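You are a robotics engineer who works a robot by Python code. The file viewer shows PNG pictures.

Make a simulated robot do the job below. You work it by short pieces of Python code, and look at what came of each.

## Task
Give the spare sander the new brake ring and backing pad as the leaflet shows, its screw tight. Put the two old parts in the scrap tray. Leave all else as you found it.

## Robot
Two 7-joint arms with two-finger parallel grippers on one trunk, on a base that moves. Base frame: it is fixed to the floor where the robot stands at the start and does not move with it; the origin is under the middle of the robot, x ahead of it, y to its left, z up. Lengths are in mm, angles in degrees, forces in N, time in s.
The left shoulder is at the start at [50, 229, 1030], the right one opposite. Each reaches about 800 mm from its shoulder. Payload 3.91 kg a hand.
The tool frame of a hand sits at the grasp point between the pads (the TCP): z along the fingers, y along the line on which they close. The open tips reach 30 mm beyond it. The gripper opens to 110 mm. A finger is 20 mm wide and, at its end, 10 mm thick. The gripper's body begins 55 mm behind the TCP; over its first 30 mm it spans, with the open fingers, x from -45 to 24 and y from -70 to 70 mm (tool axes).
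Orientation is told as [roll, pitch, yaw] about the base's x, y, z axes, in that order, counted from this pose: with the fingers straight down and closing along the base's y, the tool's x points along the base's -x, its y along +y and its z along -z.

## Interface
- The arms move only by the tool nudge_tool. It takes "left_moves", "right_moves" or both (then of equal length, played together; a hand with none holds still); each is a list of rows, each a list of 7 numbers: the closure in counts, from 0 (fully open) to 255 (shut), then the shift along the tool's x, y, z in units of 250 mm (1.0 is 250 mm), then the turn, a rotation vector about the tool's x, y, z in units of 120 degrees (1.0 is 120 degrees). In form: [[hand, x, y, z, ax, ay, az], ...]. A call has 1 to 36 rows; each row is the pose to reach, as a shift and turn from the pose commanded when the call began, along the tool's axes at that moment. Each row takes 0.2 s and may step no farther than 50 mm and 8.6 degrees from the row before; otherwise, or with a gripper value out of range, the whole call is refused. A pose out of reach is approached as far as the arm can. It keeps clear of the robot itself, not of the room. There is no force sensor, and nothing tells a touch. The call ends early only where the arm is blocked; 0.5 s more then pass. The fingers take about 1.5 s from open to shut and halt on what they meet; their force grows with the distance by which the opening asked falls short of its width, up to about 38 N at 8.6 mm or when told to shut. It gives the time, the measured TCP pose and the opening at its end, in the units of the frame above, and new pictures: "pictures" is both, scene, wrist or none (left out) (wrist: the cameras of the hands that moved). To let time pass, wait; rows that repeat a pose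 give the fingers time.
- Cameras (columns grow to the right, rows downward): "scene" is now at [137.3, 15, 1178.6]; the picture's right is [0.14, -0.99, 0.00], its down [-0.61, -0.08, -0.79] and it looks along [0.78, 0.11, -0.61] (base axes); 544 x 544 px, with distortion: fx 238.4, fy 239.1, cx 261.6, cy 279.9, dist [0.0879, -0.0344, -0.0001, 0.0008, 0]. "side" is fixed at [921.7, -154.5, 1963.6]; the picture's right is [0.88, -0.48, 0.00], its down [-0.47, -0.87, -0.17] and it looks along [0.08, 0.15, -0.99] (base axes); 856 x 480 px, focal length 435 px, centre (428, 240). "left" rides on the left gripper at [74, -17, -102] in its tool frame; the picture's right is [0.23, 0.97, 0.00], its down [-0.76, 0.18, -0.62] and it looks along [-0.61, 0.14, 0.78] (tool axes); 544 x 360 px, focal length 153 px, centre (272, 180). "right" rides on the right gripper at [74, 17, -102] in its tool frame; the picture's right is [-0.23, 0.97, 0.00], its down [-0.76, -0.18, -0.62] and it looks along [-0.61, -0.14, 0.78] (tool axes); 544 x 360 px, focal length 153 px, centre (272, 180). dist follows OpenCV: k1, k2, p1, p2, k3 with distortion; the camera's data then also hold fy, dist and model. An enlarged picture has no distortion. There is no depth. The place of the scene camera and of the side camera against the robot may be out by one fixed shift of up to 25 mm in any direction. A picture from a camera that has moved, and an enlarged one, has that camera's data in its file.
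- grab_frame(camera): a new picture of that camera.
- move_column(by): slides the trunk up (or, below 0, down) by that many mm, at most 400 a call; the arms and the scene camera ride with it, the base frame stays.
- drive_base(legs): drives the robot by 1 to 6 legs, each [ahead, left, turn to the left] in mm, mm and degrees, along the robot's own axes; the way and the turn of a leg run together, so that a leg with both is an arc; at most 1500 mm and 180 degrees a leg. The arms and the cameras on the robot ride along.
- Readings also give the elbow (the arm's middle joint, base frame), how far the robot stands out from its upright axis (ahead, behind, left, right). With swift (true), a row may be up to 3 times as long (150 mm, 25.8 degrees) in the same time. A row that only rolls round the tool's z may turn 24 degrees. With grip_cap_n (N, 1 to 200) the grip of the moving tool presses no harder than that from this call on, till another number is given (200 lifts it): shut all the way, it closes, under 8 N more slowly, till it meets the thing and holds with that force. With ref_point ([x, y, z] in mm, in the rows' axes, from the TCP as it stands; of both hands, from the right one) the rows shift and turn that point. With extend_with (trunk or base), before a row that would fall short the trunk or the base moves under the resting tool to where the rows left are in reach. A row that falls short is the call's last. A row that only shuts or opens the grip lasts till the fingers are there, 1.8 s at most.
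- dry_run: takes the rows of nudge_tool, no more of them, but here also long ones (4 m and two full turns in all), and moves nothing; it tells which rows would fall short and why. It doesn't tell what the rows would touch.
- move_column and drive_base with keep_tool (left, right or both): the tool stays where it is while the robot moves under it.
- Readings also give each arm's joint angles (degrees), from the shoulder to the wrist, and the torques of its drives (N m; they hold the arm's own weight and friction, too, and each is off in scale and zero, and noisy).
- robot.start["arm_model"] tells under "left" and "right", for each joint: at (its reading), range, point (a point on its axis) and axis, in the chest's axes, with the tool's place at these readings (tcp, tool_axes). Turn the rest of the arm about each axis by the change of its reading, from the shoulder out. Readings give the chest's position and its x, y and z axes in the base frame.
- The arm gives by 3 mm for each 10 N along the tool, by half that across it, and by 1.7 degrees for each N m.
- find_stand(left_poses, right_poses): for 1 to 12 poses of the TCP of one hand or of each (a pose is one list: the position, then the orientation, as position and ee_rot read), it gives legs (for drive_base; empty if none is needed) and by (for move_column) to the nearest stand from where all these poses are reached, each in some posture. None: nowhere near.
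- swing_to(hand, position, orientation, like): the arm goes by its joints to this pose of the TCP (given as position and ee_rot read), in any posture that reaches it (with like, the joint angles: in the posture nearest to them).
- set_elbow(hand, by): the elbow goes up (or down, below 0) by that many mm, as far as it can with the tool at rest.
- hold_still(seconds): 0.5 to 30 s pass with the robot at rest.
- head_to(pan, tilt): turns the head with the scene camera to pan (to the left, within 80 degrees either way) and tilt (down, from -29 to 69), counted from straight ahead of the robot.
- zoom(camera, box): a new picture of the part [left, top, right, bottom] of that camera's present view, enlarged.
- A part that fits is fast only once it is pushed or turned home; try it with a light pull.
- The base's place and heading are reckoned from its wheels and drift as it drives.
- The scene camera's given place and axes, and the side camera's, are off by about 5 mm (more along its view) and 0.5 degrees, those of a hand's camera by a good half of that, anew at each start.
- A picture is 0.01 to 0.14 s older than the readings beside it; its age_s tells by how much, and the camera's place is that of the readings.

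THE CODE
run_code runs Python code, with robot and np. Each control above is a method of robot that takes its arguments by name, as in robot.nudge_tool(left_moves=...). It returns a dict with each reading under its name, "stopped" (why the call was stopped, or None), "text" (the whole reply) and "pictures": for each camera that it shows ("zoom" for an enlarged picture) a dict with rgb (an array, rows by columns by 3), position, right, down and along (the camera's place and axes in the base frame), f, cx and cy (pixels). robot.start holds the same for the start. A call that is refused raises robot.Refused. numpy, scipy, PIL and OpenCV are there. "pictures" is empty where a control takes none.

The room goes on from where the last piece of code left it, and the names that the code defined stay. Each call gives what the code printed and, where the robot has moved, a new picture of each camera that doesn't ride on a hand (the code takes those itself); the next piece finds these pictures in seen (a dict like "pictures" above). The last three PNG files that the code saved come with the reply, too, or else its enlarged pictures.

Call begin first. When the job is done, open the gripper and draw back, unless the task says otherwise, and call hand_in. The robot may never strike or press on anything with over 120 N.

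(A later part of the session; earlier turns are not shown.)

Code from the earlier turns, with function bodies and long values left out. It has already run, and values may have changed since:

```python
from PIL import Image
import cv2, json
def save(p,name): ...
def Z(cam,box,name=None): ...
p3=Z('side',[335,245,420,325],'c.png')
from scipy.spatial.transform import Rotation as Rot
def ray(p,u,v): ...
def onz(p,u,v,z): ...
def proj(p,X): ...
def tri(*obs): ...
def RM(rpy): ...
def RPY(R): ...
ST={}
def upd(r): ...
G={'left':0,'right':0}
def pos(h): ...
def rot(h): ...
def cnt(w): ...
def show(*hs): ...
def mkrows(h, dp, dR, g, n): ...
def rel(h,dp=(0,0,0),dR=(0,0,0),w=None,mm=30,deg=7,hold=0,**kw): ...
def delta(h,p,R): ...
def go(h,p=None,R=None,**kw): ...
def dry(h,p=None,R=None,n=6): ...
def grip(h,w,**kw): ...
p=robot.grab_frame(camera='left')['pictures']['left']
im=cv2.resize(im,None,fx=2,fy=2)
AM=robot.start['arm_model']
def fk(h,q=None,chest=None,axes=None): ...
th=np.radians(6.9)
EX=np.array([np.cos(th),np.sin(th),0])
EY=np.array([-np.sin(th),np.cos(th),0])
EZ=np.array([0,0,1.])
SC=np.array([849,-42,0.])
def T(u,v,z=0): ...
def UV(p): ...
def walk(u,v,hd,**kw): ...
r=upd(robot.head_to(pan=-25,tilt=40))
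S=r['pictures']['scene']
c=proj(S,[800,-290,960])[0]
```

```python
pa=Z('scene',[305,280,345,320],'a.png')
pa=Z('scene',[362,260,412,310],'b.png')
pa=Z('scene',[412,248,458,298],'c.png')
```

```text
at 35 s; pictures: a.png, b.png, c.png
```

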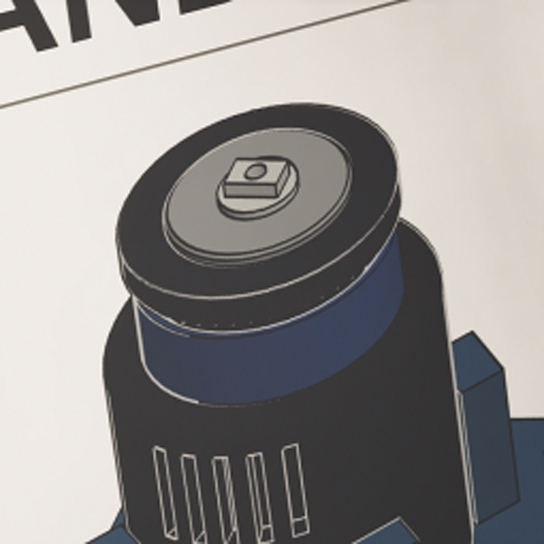

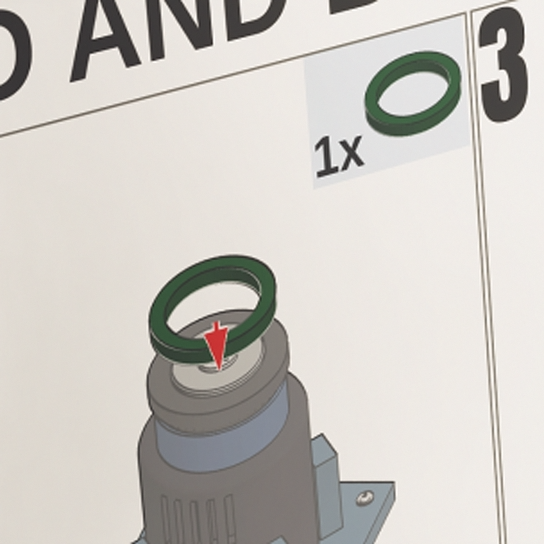

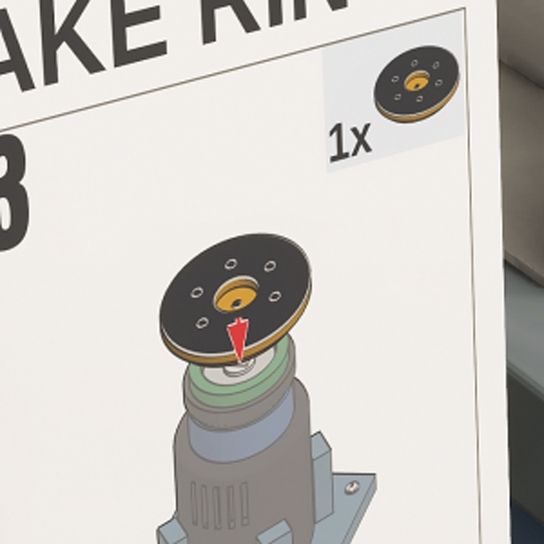

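```python
def frame(cam): return robot.grab_frame(camera=cam)['pictures'][cam]
def look(cam,X,zoom=6,name=None,fr=None):
    p=fr or frame(cam); H,W=p['rgb'].shape[:2]; u,v=proj(p,X)[0]
    w,h=W/zoom/2,H/zoom/2
    u=np.clip(u,w,W-w);v=np.clip(v,h,H-h)
    z=Z(cam,[float(u-w),float(v-h),float(u+w),float(v+h)],name)
    if cam in('left','right'): z['tp']=pos(cam);z['tR']=rot(cam)
    z['cam']=cam
    return z
def mont(ps,name,cols=2,scale=1):
    ims=[np.asarray(p['rgb'] if isinstance(p,dict) else p).astype(np.uint8) for p in ps]
    H=max(i.shape[0] for i in ims);W=max(i.shape[1] for i in ims);rows=int(np.ceil(len(ims)/cols))
    M=np.zeros((H*rows,W*cols,3),np.uint8)
    for k,i in enumerate(ims): M[k//cols*H:k//cols*H+i.shape[0],k%cols*W:k%cols*W+i.shape[1]]=i
    if scale!=1: M=cv2.resize(M,None,fx=scale,fy=scale,interpolation=cv2.INTER_CUBIC)
    Image.fromarray(M).save(name)
go('right',[849,-42,1171],[0,0,-83]); go('right',[849,-42,1080],[0,0,-83]); show('right')
f=frame('right'); 
z1=look('right',[849,-42,1000],6)
z2=look('right',[849,-42,1000],2)
z3=look('scene',[849,-42,1000],6,'b.png')
mont([f,z2,z1],'a.png')
```

```text
right [ 846.8  -66.3 1151. ] [ -0.2   0.3 -83.8] w 110.1 q [-65.7 146.7  88.8 100.2 -67.5  97.9  -9.1] el [ 813.9 -359.6 1289.7]
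at 39 s; pictures: scene, side, b.png, a.png
```

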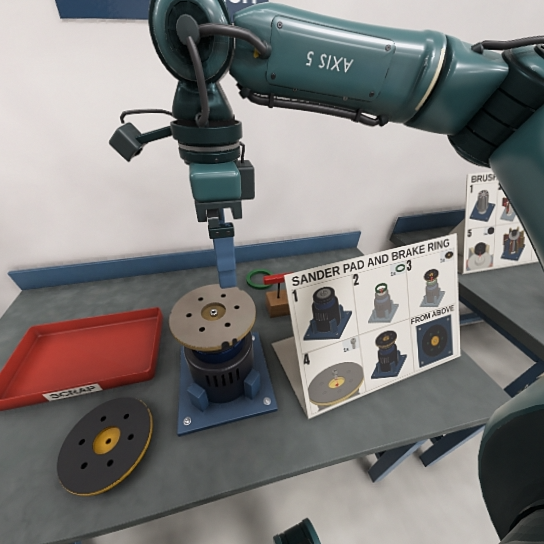

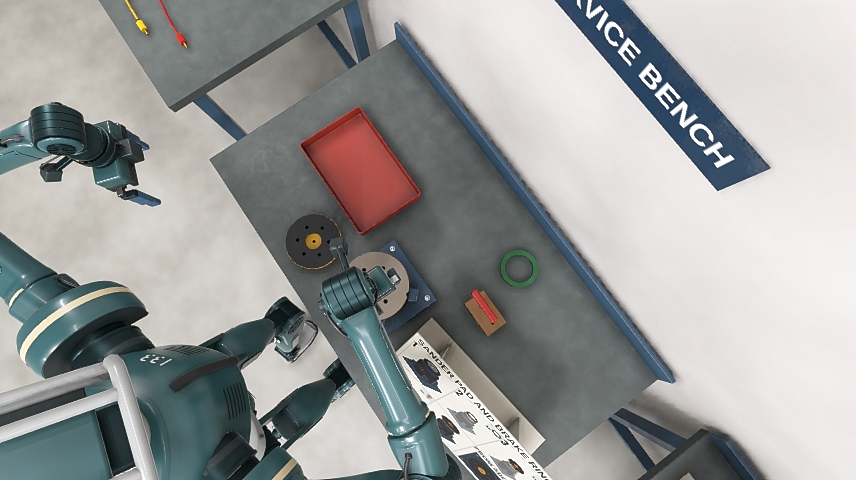

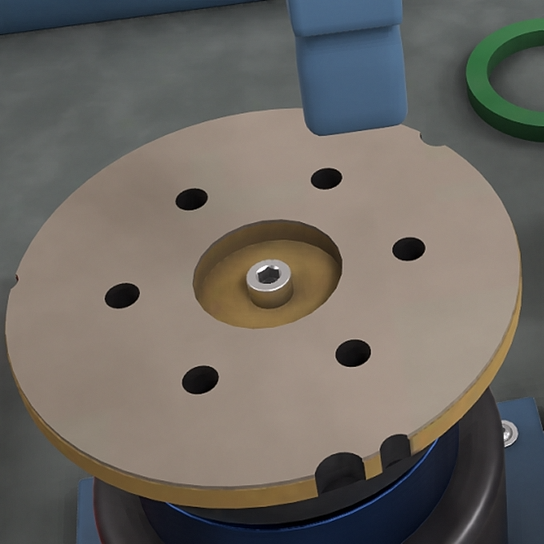

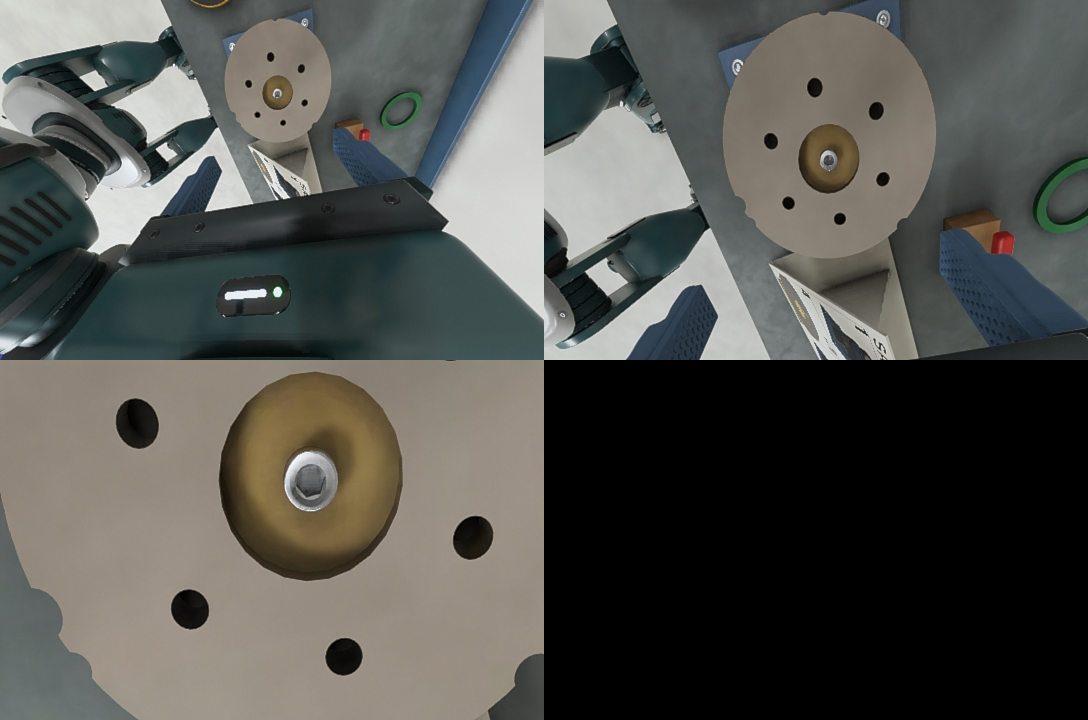

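```python
def rel(h,dp=(0,0,0),dR=(0,0,0),w=None,mm=30,deg=7,hold=0,**kw):
    global LAST
    if w is not None: G[h]=cnt(w)
    dp=np.asarray(dp,float);dR=np.asarray(dR,float)
    n=max(1,int(np.ceil(np.linalg.norm(dp)/mm-1e-6)),int(np.ceil(np.linalg.norm(dR)/deg-1e-6)))
    k=int(np.ceil(n/(36.-hold))); m=int(np.ceil(n/k))
    for i in range(k):
        rows=mkrows(h,dp/k,dR/k,G[h],m)
        if i==k-1: rows+= [rows[-1]]*hold
        r=upd(robot.nudge_tool(**{h+'_moves':rows},**kw)); LAST=r
        extra=[l for l in r['text'].split('\n') if l.split(':')[0] not in r]
        if r.get('stopped') or any(('short' in l or 'block' in l) for l in extra):
            raise RuntimeError('move ended early: '+' | '.join(extra))
    return r
zA=z1; zS=z3
print('screw tri',tri((z1,311,121),(z3,268,273)), tri((z1,311,121),(p3,412,244)))
r=go('right',[813,-356,1190]); print(r['text'])
from scipy.optimize import least_squares
def iks(h,p,R,elz=None,seeds=30,chest=None,axes=None,rng=np.random.default_rng(0)):
    R=np.asarray(R,float); R=RM(R) if R.shape==(3,) else R
    rg=np.array(AM[h]['range']); out=[]
    def res(q):
        P,Q=fk(h,q,chest,axes)
        e=np.r_[(P[-1]-p),Rot.from_matrix(Q@R.T).as_rotvec()*200]
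        return np.r_[e,(P[3][2]-elz)*0.02] if elz is not None else e
    for s in range(seeds):
        q0=rg[:,0]+(0.15+0.7*rng.random(7))*(rg[:,1]-rg[:,0])
        o=least_squares(res,q0,bounds=(rg[:,0],rg[:,1]),max_nfev=40)
        if np.linalg.norm(o.fun[:6])<1 and not any(np.abs(o.x-x).max()<8 for x in out): out.append(o.x)
    return out
for q in iks('right',np.array([849,-42,1115]),[0,0,-83],1200,seeds=14): print(q,fk('right',q)[0][3])
print('key')
for q in iks('right',np.array([1051,-200,900]),[0,0,-83],1220,seeds=14): print(q,fk('right',q)[0][3])
```

```text
screw tri (array([861.3, -35.8, 985.3]), [3.5, 3.5]) (array([853.3, -37.3, 968.7]), [7.3, 7.3])
t: 41.3
left_position: [572.4, 364.9, 1148.7]
left_ee_rot: [-0.1, 0.5, -11.5]
left_gripper_width: 109.8
left_joint angles: [13.4, 104.1, 10.4, 121.4, 114.9, -102.9, 3.6]
left_joint torques: [5.01, 10.88, 5.89, -2.33, 0.04, 0.03, -0.11]
left_elbow: [288.5, 424.0, 1263.5]
right_position: [812.5, -354.9, 1188.9]
right_ee_rot: [-0.2, 0.4, -83.7]
right_gripper_width: 110.1
right_joint angles: [-16.0, 98.9, 51.1, 118.0, -63.5, 115.2, -38.2]
right_joint torques: [4.81, 9.12, 5.5, -2.22, -0.07, -0.08, 0.01]
right_elbow: [657.3, -574.9, 1240.7]
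right joints allow a turn about the tool's z of: [210.0, -130.0]
trunk travel left (down, up): [-401.0, 102.0]
robot x, y, heading: [410.4, -92.7, 19.0]
stands out: [369.0, 295.0, 598.0, 598.0]
chest position: [410.6, -94.1, 1183.6]
chest axes: [[0.947, 0.3212, -0.0001], [-0.3212, 0.947, -0.0001], [0.0001, 0.0001, 1.0]]
head pan, tilt: [-25.0, 40.0]
[ 91.9  27.5 -70.1  99.8 -84.5 110.1  -4.7] [ 840.4 -323.6 1200. ]
key
[  74.1  -23.    79.2   64.7  105.1   87.8 -118.9] [ 766.3 -106.4 1107.1]
[  99.3  -17.1  128.7   64.9   64.2   62.7 -116.5] [ 790.  -126.6 1220. ]
[  56.8   31.9  -42.9   64.9   52.6 -100.4  119.4] [ 802.4 -363.7 1048. ]
[  97.5   35.7 -124.7   64.9  109.8  -65.9  124.7] [ 832.  -370.  1206.5]
[  88.2   39.3 -105.7   64.9  -84.    74.1  -53.2] [ 828.3 -385.6 1170.2]
[ 74.1 -23.   79.2  64.7 -74.9 -87.8  61.1] [ 766.3 -106.4 1107.1]
[  90.8   38.6 -110.9   64.9   99.6  -71.9  126.4] [ 829.5 -382.4 1180.1]
[  95.4   36.8 -120.2   64.9  -73.7   67.8  -54.6] [ 831.4 -374.8 1198. ]
at 41 s; pictures: scene, side
```

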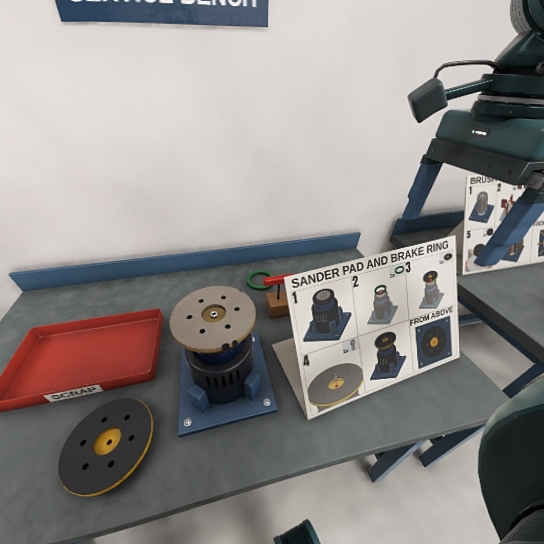

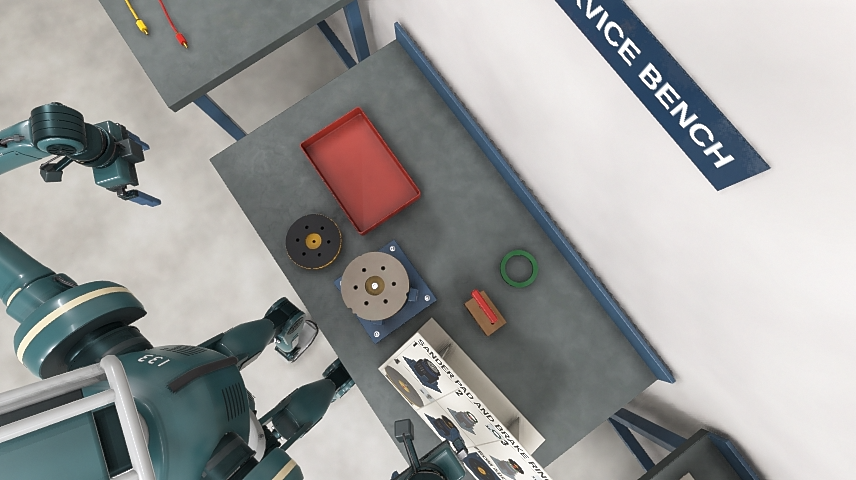

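```python
upd(robot.move_column(by=60)); show()
tgt=np.array([880,-330,1230.])
sol=iks('right',tgt,[0,0,-83],1350,seeds=20)
for q in sol: print(q,fk('right',q)[0][3])
```

```text
left [ 573.3  365.7 1209.2] [ -0.1   0.5 -11.5] w 109.8 q [  13.1  104.7   11.   121.   115.5 -102.9    3.4] el [ 290.7  423.6 1323.4]
right [ 814.5 -354.4 1248.4] [ -0.2   0.3 -83.7] w 110.1 q [-14.5  99.7  49.7 117.5 -62.9 115.1 -38.3] el [ 655.2 -572.2 1301.4]
[ 153.3   70.4 -130.9  107.2  113.5 -103.8  134.2] [ 684.2 -544.1 1340.7]
[-22.5 111.1  43.6 107.2 -65.2 101.9 -46.7] [ 679.6 -542.9 1350. ]
[ 157.5   69.  -136.4  107.2  -65.2  101.9  -46.7] [ 679.6 -542.9 1350. ]
[ -22.5  111.1   43.6  107.2  114.8 -101.9  133.3] [ 679.6 -542.9 1350. ]
[ -8.8 120.   23.  107.2 -58.   92.2 -52. ] [ 656.4 -529.9 1397.8]
[ 147.1  -23.   123.   107.1 -139.1  -75.6   40.1] [ 655.6 -139.1 1479.8]
at 43 s; pictures: scene, side
```

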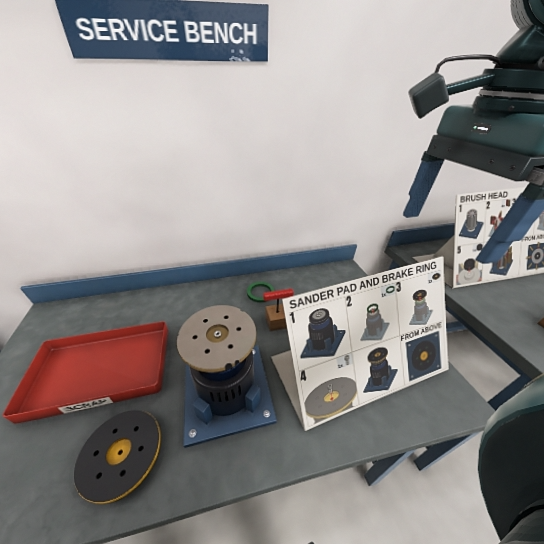

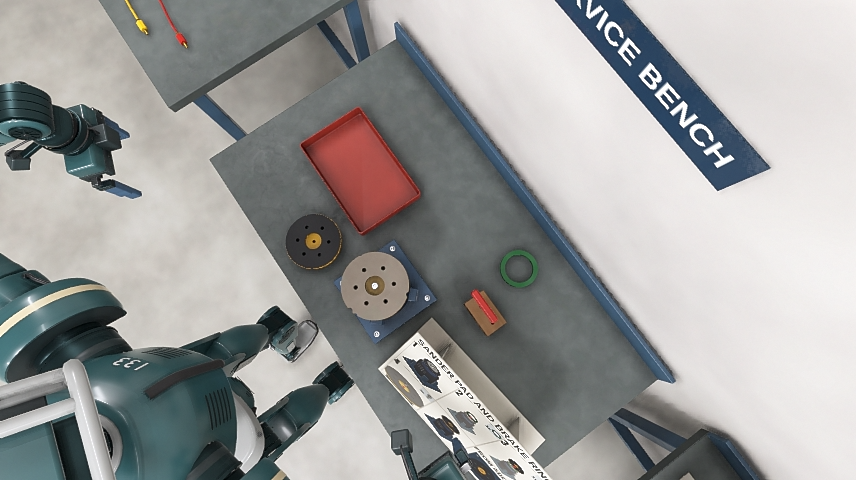

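```python
q0=np.array(ST['right_joint angles']); q1_=np.array([150,70,-127,107,-67,106,-45.])
for s in np.linspace(0,1,9):
    P,Q=fk('right',q0+(q1_-q0)*s); print(round(s,2),P[3],P[-1])
r=upd(robot.swing_to(hand='right',position=[880,-330,1230],orientation=[0,0,-83],like=list(q1_))); show('right')
```

```text
0.0 [ 655.7 -570.7 1302.6] [ 812.9 -352.9 1248.8]
0.12 [ 641.9 -580.  1284. ] [ 816.4 -369.4 1236.2]
0.25 [ 640.9 -582.8 1262.4] [ 822.6 -372.  1220.6]
0.38 [ 651.8 -579.2 1245.7] [ 831.8 -361.3 1207. ]
0.5 [ 670.3 -570.6 1240. ] [ 842.3 -342.1 1199.1]
0.62 [ 689.9 -559.7 1248.7] [ 852.5 -321.7 1198.3]
0.75 [ 703.5 -549.5 1271.3] [ 861.9 -308.3 1203.8]
0.88 [ 704.7 -542.6 1303.9] [ 870.9 -309.2 1215. ]
1.0 [ 689.6 -541.1 1339.7] [ 878.3 -329.1 1231.6]
right [ 880.1 -329.9 1230.6] [  0.1   0.1 -83. ] w 110.1 q [ 144.8   72.2 -120.   107.1  -68.4  107.   -44.4] el [ 694.8 -545.8 1322.7]
at 48 s; pictures: scene, side
```

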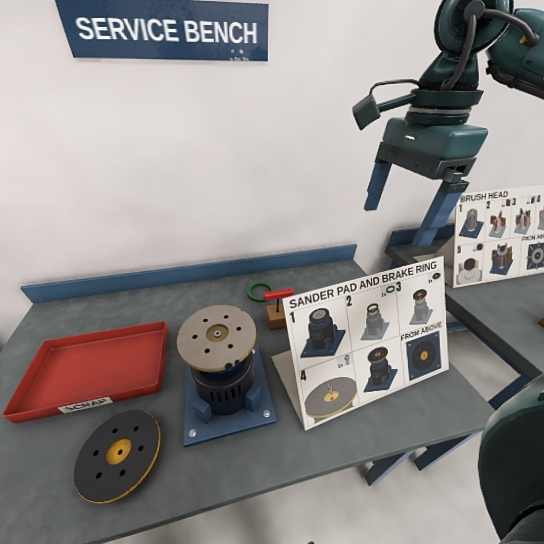

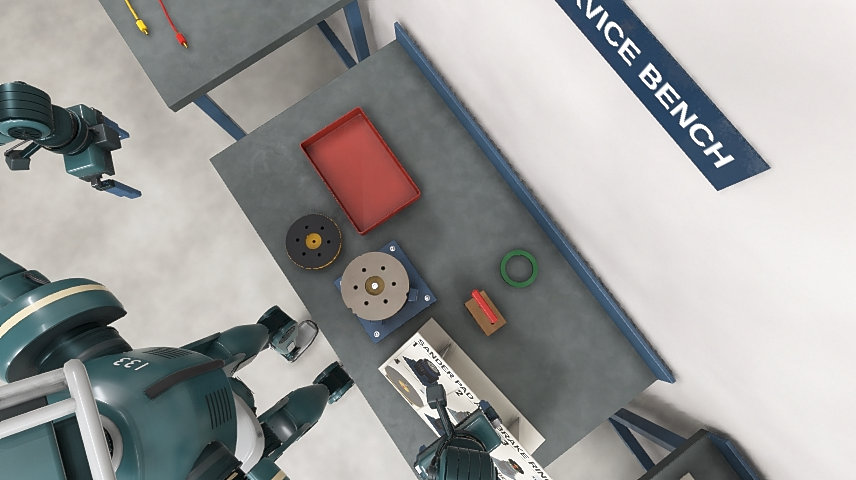

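```python
go('right',[852,-42,1150],[0,0,-83]); show('right')
CAL=[]
for (p,yaw) in [([852,-42,1090],-83),([852,-42,1090],-173),([852,-42,1090],-263),([852,-42,1160],-218),([852,-42,1160],-128),([852,-42,1160],-38),([892,-42,1100],-38),([852,-82,1100],-83)]:
    go('right',p,[0,0,yaw]); show('right')
    CAL.append(look('right',[852,-42,1000],2.6))
mont(CAL,'a.png',cols=3)
```

```text
right [ 852.1  -42.1 1148.4] [ -0.1  -0.1 -83. ] w 110.1 q [ 124.9   26.1 -116.   100.6  -60.4   77.1  -14.6] el [ 795.  -332.1 1399.5]
right [ 852.4  -39.9 1091.2] [  0.   -0.1 -82.9] w 110.1 q [ 119.3   25.4 -119.   102.9  -66.5   70.7  -11.7] el [ 810.9 -323.2 1373.6]
right [ 852.1  -44.7 1089.5] [  -0.3   -0.1 -173.3] w 110.1 q [ 126.7   21.7 -128.9  103.7  -58.7   62.9   74.4] el [ 793.7 -313.9 1404.6]
right [ 851.1  -42.8 1089.6] [-0.2  0.  97. ] w 110.1 q [ 130.    18.6 -133.1  103.6  -54.5   59.5  161.8] el [ 785.1 -298.7 1422.1]
right [ 850.9  -39.9 1161.4] [  0.3   0.  142.4] w 110.1 q [ 130.1   23.8 -120.7   99.6  -54.7   74.9  117.1] el [ 786.  -324.  1417.2]
right [ 853.6  -43.  1159. ] [   0.    -0.1 -128.2] w 110.1 q [ 119.6   28.4 -107.6   99.7  -64.9   83.6   32.9] el [ 805.4 -338.6 1374.7]
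right [ 851.7  -42.  1159.8] [  0.1   0.  -38. ] w 110.1 q [111.9  29.9 -97.8 100.2 -70.9  89.9 -54.3] el [ 820.9 -339.9 1343.1]
right [ 891.1  -41.9 1100. ] [ -0.1   0.  -38.1] w 110.1 q [ 105.    29.6 -101.3   94.9  -77.3   85.3  -59.6] el [ 829.1 -336.  1308.4]
right [ 854.2  -82.7 1102.1] [  0.4   0.1 -83.1] w 110.1 q [ 110.2   37.4 -105.2  108.8  -76.    82.4   -9.8] el [ 817.1 -377.9 1322.9]
at 69 s; pictures: scene, side, a.png
```

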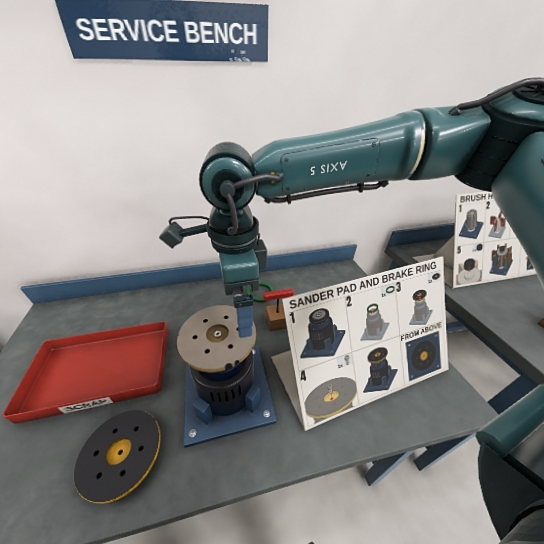

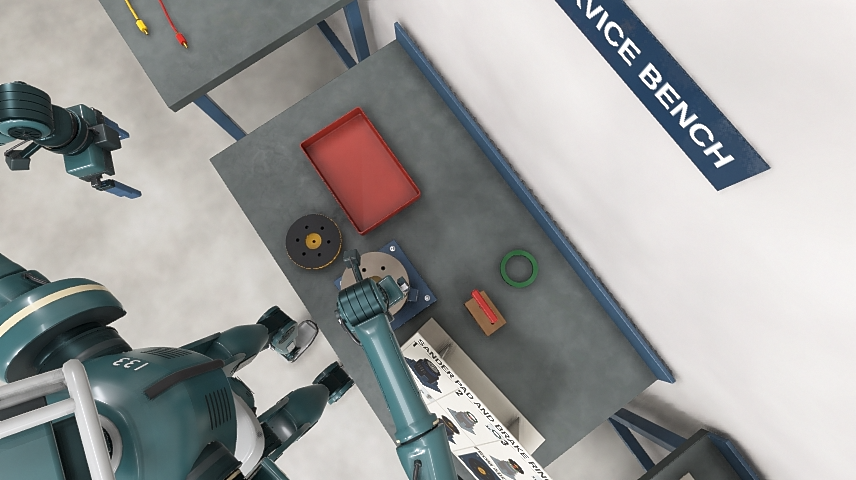

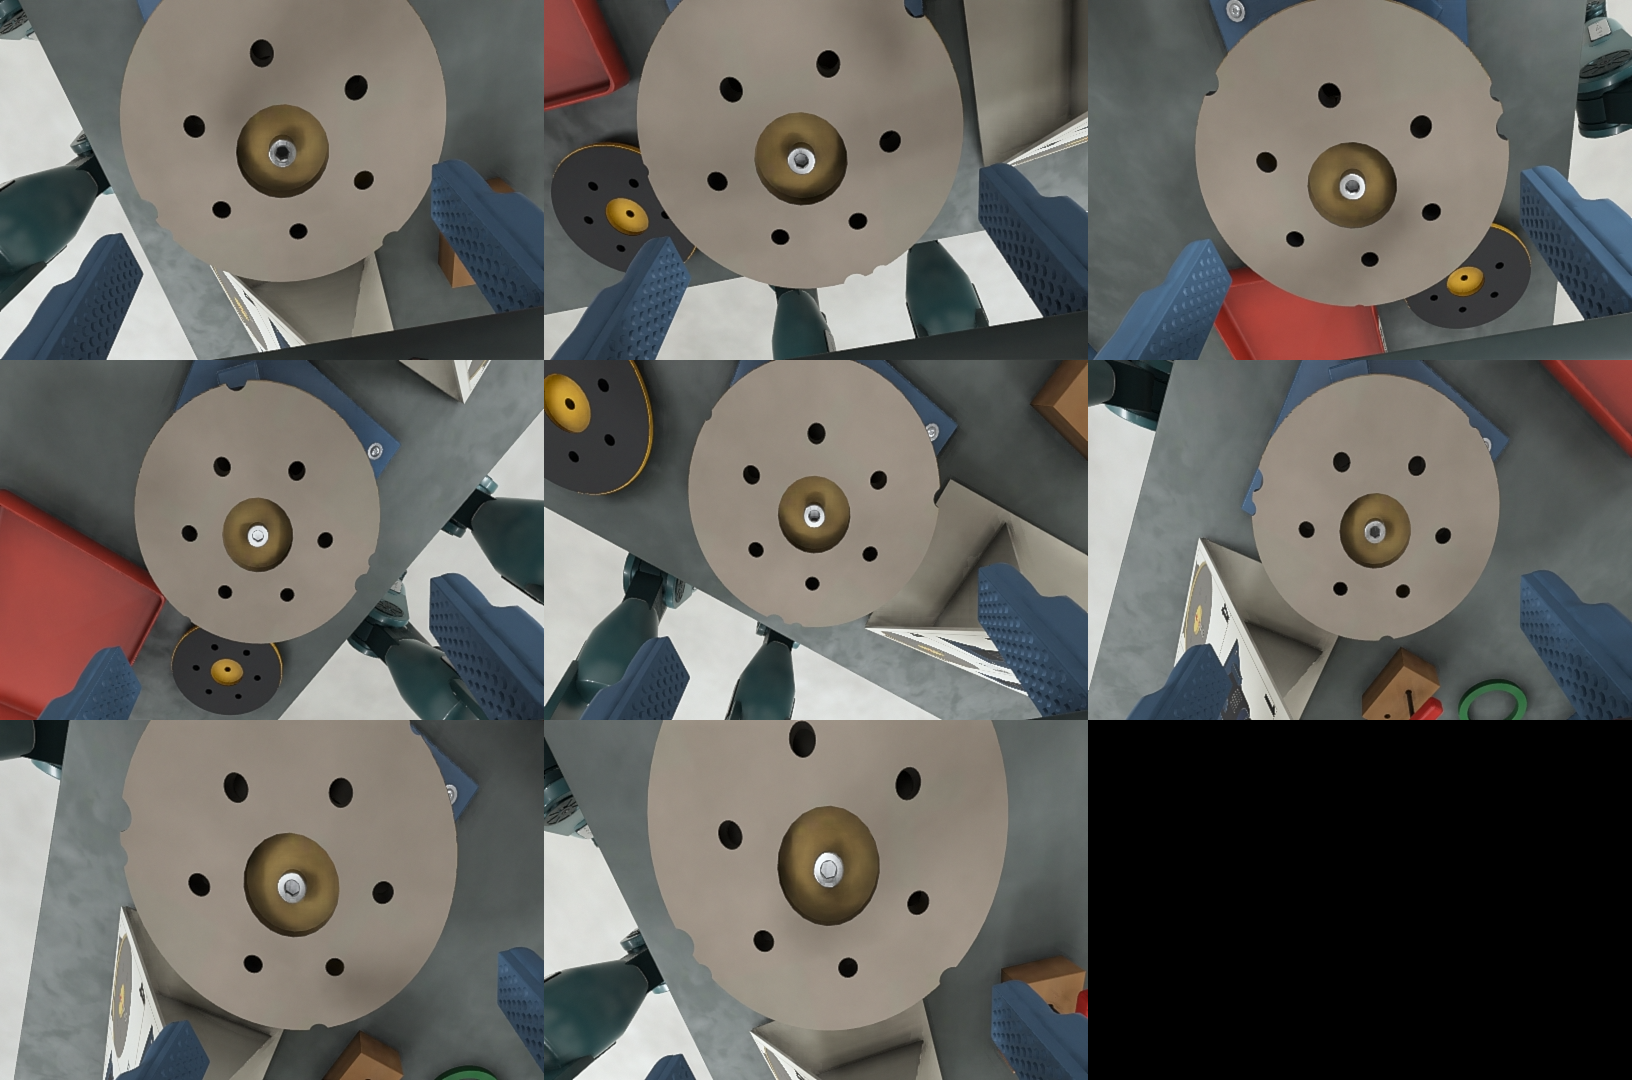

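```python
from scipy import ndimage as ndi
def blobs(p,thr=55,amin=40,amax=3000):
    g=np.asarray(p['rgb']).astype(float).max(2); L,n=ndi.label(g<thr); out=[]
    for i,s in enumerate(ndi.find_objects(L)):
        m=ndi.binary_fill_holes(L[s]==i+1); a=m.sum()
        if amin<a<amax and a>0.65*m.size and s[0].start>0 and s[1].start>0 and s[0].stop<g.shape[0] and s[1].stop<g.shape[1]:
            c=ndi.center_of_mass(m); out.append((c[1]+s[1].start,c[0]+s[0].start,a))
    return np.array(out)
def holes(c,r,a): return np.array([[c[0]+r*np.cos(np.radians(a+60*k)),c[1]+r*np.sin(np.radians(a+60*k)),c[2]] for k in range(6)])
OBS=[]
for p in CAL:
    b=blobs(p,75,80); W=np.array([onz(p,u,v,995) for u,v,a in b]); d=W[:,:2]-[856,-42]
    k=np.abs(np.linalg.norm(d,axis=1)-42)<14; b=b[k];W=W[k]; c=W.mean(0); d=W-c
    ang=np.degrees(np.arctan2(d[:,1],d[:,0])); print(len(b),c,np.linalg.norm(d,axis=1).mean(),np.sort(ang%60))
    OBS.append((p,b[:,:2],np.round((ang-36)/60).astype(int)%6))
def corr(p,x):
    q=dict(p); R=p['tR']; dR=R@Rot.from_rotvec(np.radians(x[3:6])).as_matrix()@R.T
    q['position']=p['position']+R@x[:3]
    for k in('right','down','along'): q[k]=dR@p[k]
    return q
def res(x):
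    H=holes(x[6:9],x[9],x[10])
    return np.concatenate([(proj(corr(p,x),H[i])-b).ravel() for p,b,i in OBS]+[x[:3]/3,x[3:6]/0.3])
o=least_squares(res,np.r_[np.zeros(6),856,-42,995,42,36]); print(np.round(o.x,2).tolist()); 
rr=o.fun[:-6].reshape(-1,6,2); print(rr.mean(1).round(2).tolist(),rr.std(1).round(2).tolist())
for p in CAL[:3]: print(p['tR'].T@(p['position']-p['tp']))
```

```text
6 [858.2 -31.3 995. ] 44.126806566070705 [36.3 36.4 36.4 36.4 36.4 36.4]
6 [860.3 -35.2 995. ] 44.14375017678919 [36.4 36.4 36.4 36.5 36.5 36.5]
6 [856.8 -36.4 995. ] 44.029226332481436 [36.4 36.4 36.5 36.5 36.5 36.5]
6 [859.8 -36.6 995. ] 43.55127258588896 [36.5 36.5 36.5 36.5 36.6 36.7]
6 [861.2 -32.9 995. ] 43.56392275515004 [36.3 36.4 36.4 36.4 36.4 36.4]
6 [857.2 -33.6 995. ] 43.69514037458014 [36.4 36.5 36.5 36.5 36.5 36.6]
6 [856.5 -33.2 995. ] 44.15674405038954 [36.4 36.4 36.4 36.4 36.4 36.4]
6 [858.8 -31.5 995. ] 44.001519924234316 [36.5 36.5 36.6 36.6 36.6 36.6]
[-3.55, -1.48, 0.57, -0.23, 0.1, 0.41, 858.16, -34.56, 996.65, 43.46, 36.03]
[[1.54, 1.54], [-0.28, -0.38], [-1.47, -0.47], [0.15, 0.38], [-0.7, 1.6], [0.65, -2.05], [0.63, -1.01], [-0.5, 0.37]] [[0.37, 0.46], [0.19, 0.09], [0.13, 0.14], [0.32, 0.38], [0.23, 0.19], [0.31, 0.54], [0.17, 0.1], [0.15, 0.21]]
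[  75.    17.5 -102. ]
[  74.5   16.4 -102.7]
[  72.3   16.9 -102.3]
at 69 s; pictures: none, as the robot has not moved
```

```python
def res(x):
    H=holes(x[6:9],x[9],x[10]); out=[x[:3]/3,x[3:6]/0.3]
    for k,(p,b,i) in enumerate(OBS):
        n=x[11+6*k:17+6*k]; out+=[(proj(corr(p,x[:6]+n),H[i])-b).ravel()/0.12,n[:3]/0.7,n[3:]/0.1]
    return np.concatenate(out)
o=least_squares(res,np.r_[np.zeros(6),856,-42,1003,42,36,np.zeros(48)]); print(np.round(o.x[:11],2).tolist(),o.cost)
print(np.round(np.sqrt(np.diag(np.linalg.inv(o.jac.T@o.jac)))[:11],2).tolist())
for k,(p,b,i) in enumerate(OBS):
    print(np.round(o.x[11+6*k:17+6*k],2).tolist(), p['tR'].T@(p['position']-p['tp'])-[74,17,-102], np.round(p['tR'].T@p['along'],4).tolist())
for k in range(3):
    upd(robot.hold_still(seconds=0.5)); print(pos('right'),frame('right')['position'],ST['chest position'],fk('right')[0][-1])
```

```text
[-4.11, -1.66, 0.19, -0.08, -0.06, 0.03, 858.08, -34.78, 1002.07, 42.48, 36.42] 15.933994805588505
[0.57, 0.49, 3.0, 0.07, 0.07, 0.28, 0.3, 0.3, 3.37, 0.3, 0.29]
[-1.41, 0.36, 0.28, -0.01, -0.06, -0.08] [ 1.   0.5 -0. ] [-0.6066, -0.1419, 0.7823]
[-0.2, -0.26, 0.26, -0.0, -0.02, -0.02] [ 0.5 -0.6 -0.7] [-0.6058, -0.1392, 0.7834]
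[0.02, -0.7, -0.26, 0.05, 0.02, -0.0] [-1.7 -0.1 -0.3] [-0.6063, -0.1409, 0.7826]
[0.19, 0.18, -0.6, -0.05, -0.01, 0.07] [ 0.2 -0.7 -0.7] [-0.609, -0.1424, 0.7803]
[-0.37, -0.24, -0.44, 0.04, -0.05, -0.05] [ 1.8  1.2 -1.2] [-0.6056, -0.1434, 0.7828]
[0.8, 0.56, 0.24, -0.05, 0.04, 0.03] [-2.1  0.8 -1.9] [-0.6058, -0.1415, 0.7829]
[0.42, -0.09, 0.59, 0.02, 0.06, -0.03] [-1.9  1.1 -1.7] [-0.6072, -0.141, 0.7818]
[0.33, 0.1, -0.05, -0.02, 0.01, 0.09] [-0.4  0.5  0.1] [-0.6069, -0.1409, 0.7821]
[ 854.3  -82.8 1101.9] [ 862.1   -7.7 1204. ] [409.6, -93.7, 1240.6] [ 853.1  -82.2 1100.9]
[ 854.3  -82.7 1101.8] [ 862.    -7.6 1203.9] [409.6, -93.7, 1240.6] [ 853.1  -82.2 1100.9]
[ 854.3  -82.7 1101.8] [ 862.    -7.6 1203.9] [409.6, -93.7, 1240.6] [ 853.1  -82.2 1100.9]
at 70 s; pictures: scene, side
```

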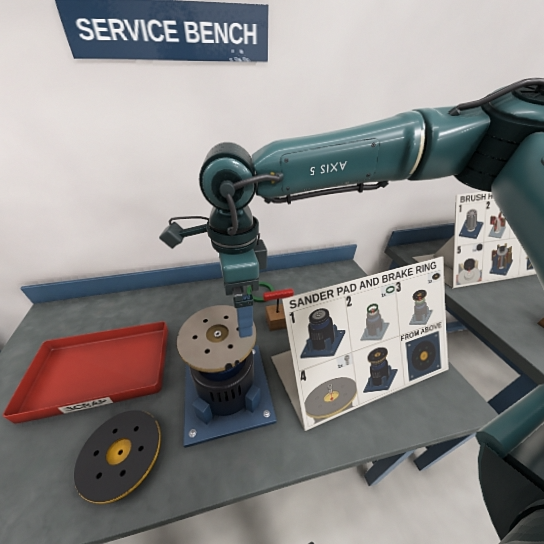

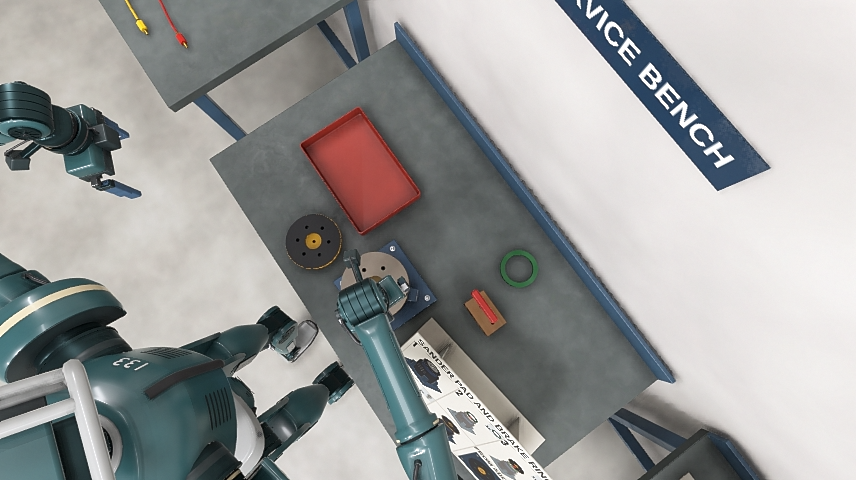

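```python
CX={'right':o.x[:6].copy(),'left':np.zeros(6)}
PC=np.array([858.1,-34.8,1004.0])
CMD={}
def sync(h): CMD[h]=[pos(h),rot(h),1]
def blend(h):
    c=CMD[h]; c[2]=min(c[2]+1,8); k=1./c[2]
    c[0]=c[0]+k*(pos(h)-c[0]); c[1]=Rot.from_rotvec(k*Rot.from_matrix(rot(h)@c[1].T).as_rotvec()).as_matrix()@c[1]
def dev(h):
    c=CMD[h]; return pos(h)-c[0],np.degrees(Rot.from_matrix(rot(h)@c[1].T).as_rotvec())
def send(h,rows,free=True,**kw):
    # rows: list of (shift mm in tool axes, turn deg in tool axes)
    global LAST
    R=[[G[h]]+[float(x) for x in np.asarray(a)/250]+[float(x) for x in np.asarray(b)/120] for a,b in rows]
    r=upd(robot.nudge_tool(**{h+'_moves':R},**kw)); LAST=r
    extra=[l for l in r['text'].split('\n') if l.split(':')[0] not in r]
    if r.get('stopped') or any(('short' in l or 'block' in l) for l in extra):
        sync(h); raise RuntimeError('move ended early: '+' | '.join(extra))
    c=CMD[h]; a,b=rows[-1]; c[0]=c[0]+c[1]@np.asarray(a,float); c[1]=c[1]@Rot.from_rotvec(np.radians(b)).as_matrix()
    if free: blend(h)
    return r
def rel(h,dp=(0,0,0),dR=(0,0,0),w=None,mm=30,deg=7,hold=0,free=True,**kw):
    if w is not None: G[h]=cnt(w)
    dp=np.asarray(dp,float);dR=np.asarray(dR,float)
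    n=max(1,int(np.ceil(np.linalg.norm(dp)/mm-1e-6)),int(np.ceil(np.linalg.norm(dR)/deg-1e-6)))
    k=int(np.ceil(n/(36.-hold))); m=int(np.ceil(n/k))
    for i in range(k):
        R=CMD[h][1]; a=R.T@dp/k; b=R.T@dR/k
        rows=[(a*(j+1)/m,b*(j+1)/m) for j in range(m)]
        if i==k-1: rows+=[rows[-1]]*hold
        r=send(h,rows,free and i==k-1,**kw)
    return r
def delta(h,p,R):
    dp=np.zeros(3) if p is None else np.asarray(p,float)-CMD[h][0]
    if R is None: dR=np.zeros(3)
    else:
        R=np.asarray(R,float)
        if R.shape==(3,): R=RM(R)
        dR=np.degrees(Rot.from_matrix(R@CMD[h][1].T).as_rotvec())
    return dp,dR
def swing(h,p,R,like=None):
    R=np.asarray(R,float); e=R if R.shape==(3,) else RPY(R)
    kw={} if like is None else dict(like=[float(x) for x in like])
    r=upd(robot.swing_to(hand=h,position=[float(x) for x in p],orientation=[float(x) for x in e],**kw)); sync(h); return r
sync('left');sync('right')
def horiz(az,down=0,s=1):
    a,t=np.radians(az),np.radians(down)
    z=np.array([np.cos(a)*np.cos(t),np.sin(a)*np.cos(t),-np.sin(t)]); x=s*np.array([np.sin(a),-np.cos(a),0]); return np.c_[x,np.cross(z,x),z]
RL=horiz(-80); print(RL,RPY(RL))
pL=PC-RL[:,2]*96+[0,0,-7]
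for q in iks('left',pL,RL,1130,seeds=20): print(q,fk('left',q)[0][3])
print('new pad, top grip')
for q in iks('left',np.array([750,225,825.]),[0,0,0],1180,seeds=14): print(q,fk('left',q)[0][3])
show('left')
```

```text
[[-1.  -0.   0.2]
 [-0.2  0.  -1. ]
 [ 0.  -1.  -0. ]] [-90.   0.  10.]
[  73.4   32.  -110.6   77.2 -164.   -55.5  -39.2] [ 581.2  363.2 1155.9]
[ 66.4  33.6 -99.   77.2   4.   54.4 148.4] [ 565.9  364.9 1130. ]
[  26.1   11.7  -22.3   77.3  -71.6   80.1 -172. ] [508.6 240.1 974.8]
[ 51.1  32.8 -74.   77.2 158.7 -56.4 -15.7] [ 537.6  351.8 1074.8]
[  24.4  -16.3   15.    77.3 -108.3  109.1 -172. ] [543.2 106.6 976.3]
new pad, top grip
[  78.2   38.6 -116.7   95.7   75.3  -57.6   44.9] [ 558.9  388.2 1180. ]
[ 64.4  41.9 -97.4  95.7  67.2 -68.4  40.8] [ 529.   391.5 1132.7]
[ 14.1 -23.   15.9  95.7 153.8 102.7 144. ] [504.8  57.8 966.5]
[  19.7   22.1  -30.2   95.7   29.  -101.5   12. ] [457.  277.4 972.3]
[  78.2   38.6 -116.7   95.7 -104.7   57.6 -135.1] [ 558.9  388.3 1180. ]
left [ 573.3  365.3 1208.4] [ -0.1   0.5 -11.5] w 109.8 q [  13.2  104.8   10.9  121.   115.6 -102.9    3.4] el [ 287.3  419.8 1324.8]
at 70 s; pictures: none, as the robot has not moved
```

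```python
go('right',[880,-120,1150],[0,0,-83])
tgt=np.array([680,330,1120.])
sol=[q for q in iks('left',tgt,[0,0,0],1260,seeds=20) if q[1]<90 and q[5]<0 and q[2]<0]
q1_=sol[0]; print(q1_)
q0=np.array(ST['left_joint angles'])
for s in np.linspace(0,1,7):
    P,Q=fk('left',q0+(q1_-q0)*s); print(round(s,2),P[3],P[-1])
swing('left',tgt,[0,0,0],q1_); show('left')
pL0=PC-RL[:,2]*170+[0,0,-7]; print(pL0)
dry('left',pL0+[0,0,30],RL,n=14)
```

```text
[ 97.4  70.1 -85.6 115.7  97.3 -99.1  27.5]
0.0 [ 287.8  423.2 1326.6] [ 572.6  366.1 1210.3]
0.17 [ 281.9  429.2 1292.4] [ 574.2  377.1 1186.1]
0.33 [ 291.3  435.9 1262. ] [ 587.   376.6 1161.6]
0.5 [ 313.4  442.5 1240.5] [ 608.4  366.9 1141.2]
0.67 [ 343.9  447.8 1232.1] [ 633.9  352.1 1127.3]
0.83 [ 377.5  450.5 1238.6] [ 658.9  337.8 1120.3]
1.0 [ 408.5  449.1 1260. ] [ 680.  330. 1120.]
left [ 680.7  329.  1121.1] [-0.2  0.1 -0.1] w 109.8 q [  88.6   70.1  -76.9  115.9   94.9 -100.6   27.4] el [ 406.6  445.4 1254.1]
[828.6 132.6 997. ]
every row is in reach
at 75 s; pictures: scene, side
```

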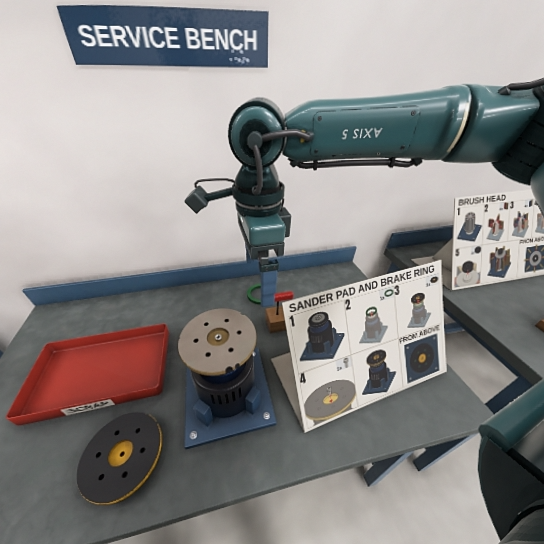

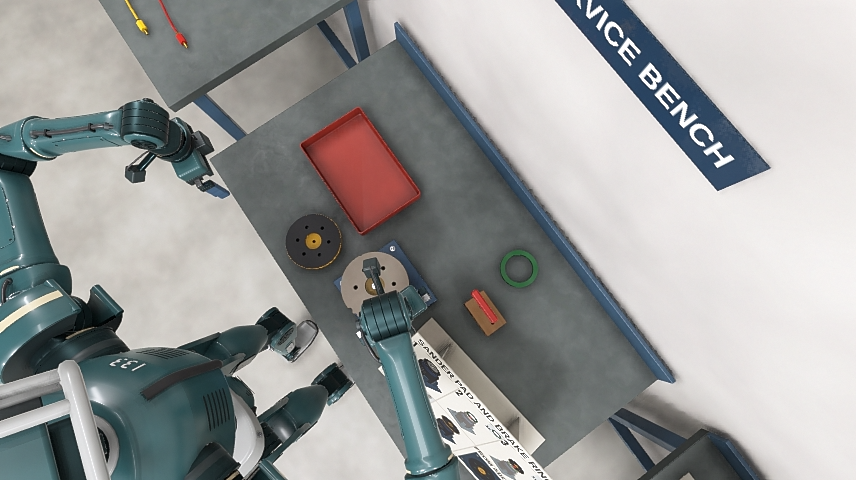

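```python
go('right',[1000,-260,1150],[0,0,-83])
go('left',[840,0,1120],[0,0,0])
CALL=[]
for (p,yaw) in [([858,-35,1075],0),([858,-35,1075],90),([858,-35,1140],45),([858,-35,1140],-45),([858,-35,1075],-90),([858,-35,1075],-180),([858,-35,1140],-135),([838,-15,1085],-45)]:
    go('left',p,[0,0,yaw]); show('left')
    z=look('left',PC,2.4); z['cp'],z['cR']=CMD['left'][0].copy(),CMD['left'][1].copy(); CALL.append(z)
OBSL=[]
for p in CALL:
    b=blobs(p,75,60); W=np.array([onz(p,u,v,1004) for u,v,a in b]); d=W[:,:2]-PC[:2]
    k=np.abs(np.linalg.norm(d,axis=1)-42)<12; b=b[k];W=W[k]; c=W.mean(0); d=W-PC
    ang=np.degrees(np.arctan2(d[:,1],d[:,0])); print(len(b),c,np.linalg.norm(W-c,axis=1).mean())
    OBSL.append((p,b[:,:2],np.round((ang-36)/60).astype(int)%6))
def calib(OB):
    def res(x):
        H=holes(x[6:9],42.0,x[10]); out=[x[:3]/3,x[3:6]/0.3,[x[9]]]
        for k,(p,b,i) in enumerate(OB):
            n=x[11+6*k:17+6*k]; out+=[(proj(corr(p,x[:6]+n),H[i])-b).ravel()/0.12,n[:3]/0.7,n[3:]/0.1]
        return np.concatenate(out)
    o=least_squares(res,np.r_[np.zeros(6),856,-42,1003,0,36,np.zeros(6*len(OB))]); print(np.round(o.x[:11],2).tolist(),o.cost); return o
oL=calib(OBSL); oR=calib(OBS)
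```

```text
left [ 858.3  -36.  1074.5] [ 0.4 -0.4  0. ] w 109.8 q [ 87.7  -2.  -84.8  75.9  86.1 -94.6  58.9] el [ 684.7  210.7 1242.7]
left [ 858.9  -35.  1074.4] [-0.1 -0.1 90.3] w 109.8 q [ 87.   -1.9 -84.1  75.8  85.5 -95.  148.8] el [ 685.2  209.1 1237.4]
left [ 857.6  -36.2 1139.2] [-0.1  0.1 44.9] w 109.8 q [  94.2   -2.7  -80.3   73.7   91.4 -100.1  103. ] el [ 686.   204.5 1274.2]
left [ 857.7  -34.8 1139. ] [  0.   -0.5 -45.1] w 109.8 q [  92.9   -2.5  -79.2   74.5   89.8 -100.7   13.4] el [ 684.8  208.8 1269.9]
left [ 857.3  -32.8 1074.6] [ -0.1  -0.1 -89.9] w 109.8 q [ 87.7  -1.5 -84.9  76.2  86.6 -94.4 -31.2] el [ 686.3  208.8 1241.2]
left [ 859.3  -33.7 1074. ] [   0.     0.1 -180. ] w 109.8 q [  88.8   -1.7  -85.8   76.    87.7  -93.7 -121.2] el [ 686.2  213.3 1242.6]
left [ 858.5  -34.6 1139.3] [   0.    -0.1 -135.1] w 109.8 q [ 94.7  -2.6 -81.   73.7  92.2 -99.7 -76.8] el [ 685.3  207.4 1279.9]
left [ 839.1  -13.8 1083.6] [  0.1   0.  -44.9] w 109.8 q [ 88.6   3.4 -84.8  83.8  87.8 -95.   16.6] el [ 677.   237.7 1252.2]
6 [ 856.7  -35.  1004. ] 42.45665112373162
6 [ 856.   -37.2 1004. ] 41.904087384937974
6 [ 856.9  -36.9 1004. ] 42.11072480438201
6 [ 855.4  -35.  1004. ] 42.05067065325736
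6 [ 856.9  -34.9 1004. ] 42.04770343194132
6 [ 856.9  -34.6 1004. ] 42.059715907248055
6 [ 856.1  -34.7 1004. ] 42.07296490347861
6 [ 854.8  -35.7 1004. ] 42.136730851951185
[-1.25, -0.78, -0.02, -0.32, 0.1, -0.05, 856.32, -35.55, 1004.44, -0.0, 36.62] 16.29555707306124
[-4.81, -1.85, 0.23, -0.08, -0.06, 0.04, 858.09, -34.88, 1004.51, 0.0, 36.42] 17.241570224120657
at 98 s; pictures: scene, side, 121_zoom.png, 124_zoom.png, 127_zoom.png
```

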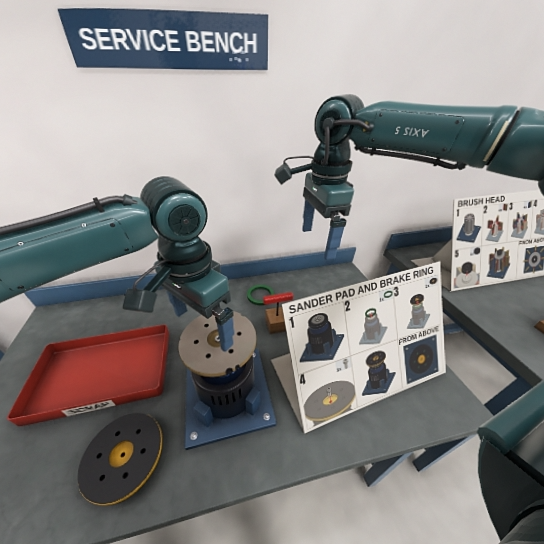

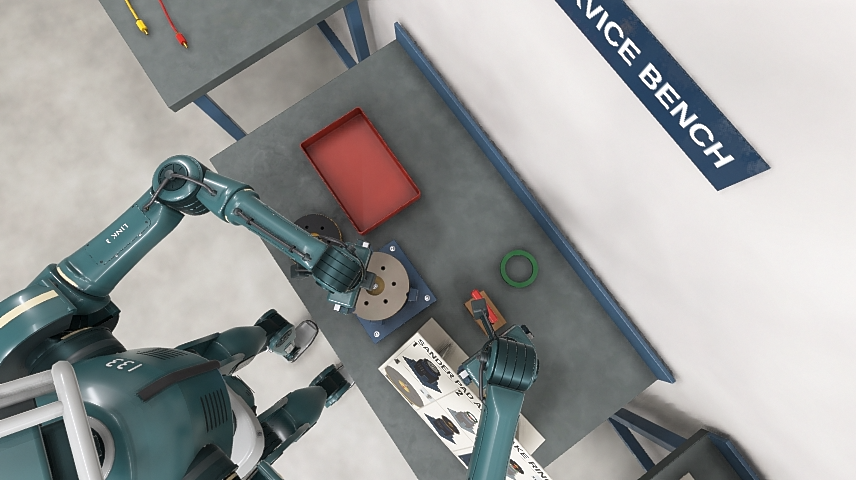

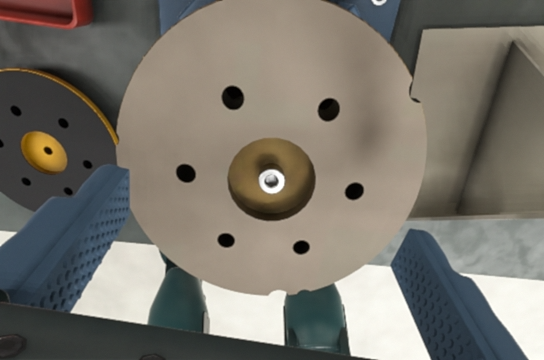

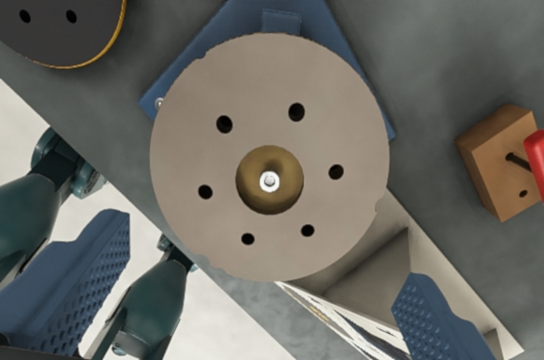

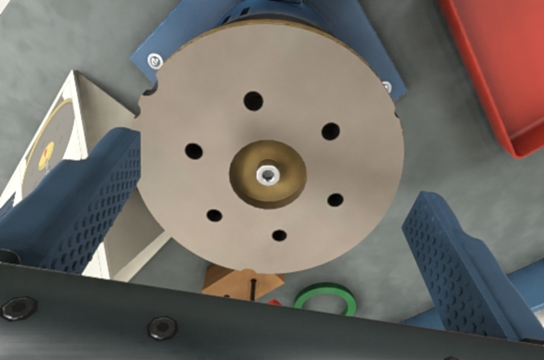

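```python
CX={'right':oR.x[:6].copy(),'left':oL.x[:6].copy()}
PC=np.array([857.2,-35.2,1004.5])
# camera in the tool frame (calibrated)
CT={}
for h,C in(('right',CAL),('left',CALL)):
    Rm=Rot.from_matrix([p['tR'].T@np.c_[p['right'],p['down'],p['along']] for p in C]).mean().as_matrix()
    CT[h]=(np.array([74,17 if h=='right' else -17,-102.])+CX[h][:3],Rot.from_rotvec(np.radians(CX[h][3:])).as_matrix()@Rm)
def fix(z,h):
    z['tp']=pos(h);z['tR']=rot(h); z['cp'],z['cR']=CMD[h][0].copy(),CMD[h][1].copy()
    q=corr(z,CX[h]); z.update(q); return z
def tcam(z):
    # the same picture, with its camera placed in the tool frame
    q=dict(z); t,R=CT[z['cam']]; q['position']=t; q['right'],q['down'],q['along']=R.T; return q
def frame(cam):
    p=robot.grab_frame(camera=cam)['pictures'][cam]; p['cam']=cam
    return fix(p,cam) if cam in CT else p
def look(cam,X,zoom=6,name=None,fr=None,tool=False):
    p=fr or frame(cam); H,W=p['rgb'].shape[:2]; u,v=proj(tcam(p) if tool else p,X)[0]
    w,h=W/zoom/2,H/zoom/2
    u=np.clip(u,w,W-w);v=np.clip(v,h,H-h)
    z=Z(cam,[float(u-w),float(v-h),float(u+w),float(v+h)]); z['cam']=cam
    if cam in CT: fix(z,cam)
    if name: save(z,name)
    return z
def ov(p,pts,col=(255,0,0),line=False,im=None,s=2):
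    if im is None: im=cv2.resize(np.asarray(p['rgb']).astype(np.uint8),None,fx=s,fy=s,interpolation=cv2.INTER_CUBIC)
    uv=(proj(p,pts)+0.5)*s-0.5
    if line: cv2.polylines(im,[np.round(uv*16).astype(np.int32)],False,col,1,cv2.LINE_AA,4)
    else:
        for u,v in uv: cv2.circle(im,(int(round(u*16)),int(round(v*16))),24,col,-1,cv2.LINE_AA,4)
    return im
def circ(c,r,n=72,R=np.eye(3)): a=np.linspace(0,2*np.pi,n+1); return np.asarray(c,float)+r*np.c_[np.cos(a),np.sin(a),0*a]@R.T
go('left',[780,150,1100],[0,0,0])
pL0=PC-RL[:,2]*150+[0,0,-7]
go('left',pL0+[0,30,30],RL); go('left',pL0,RL); show('left')
zl=look('left',PC+[0,0,-15],3)
im=ov(zl,circ(PC,75),line=True); 
Image.fromarray(im).save('a.png')
```

```text
left [831.  110.2 997.5] [-90.1   0.    9.8] w 109.8 q [ 39.4  32.5 -53.1  74.  142.9 -68.7  -8.2] el [ 502.7  339.  1051.4]
at 104 s; pictures: scene, side, a.png
```

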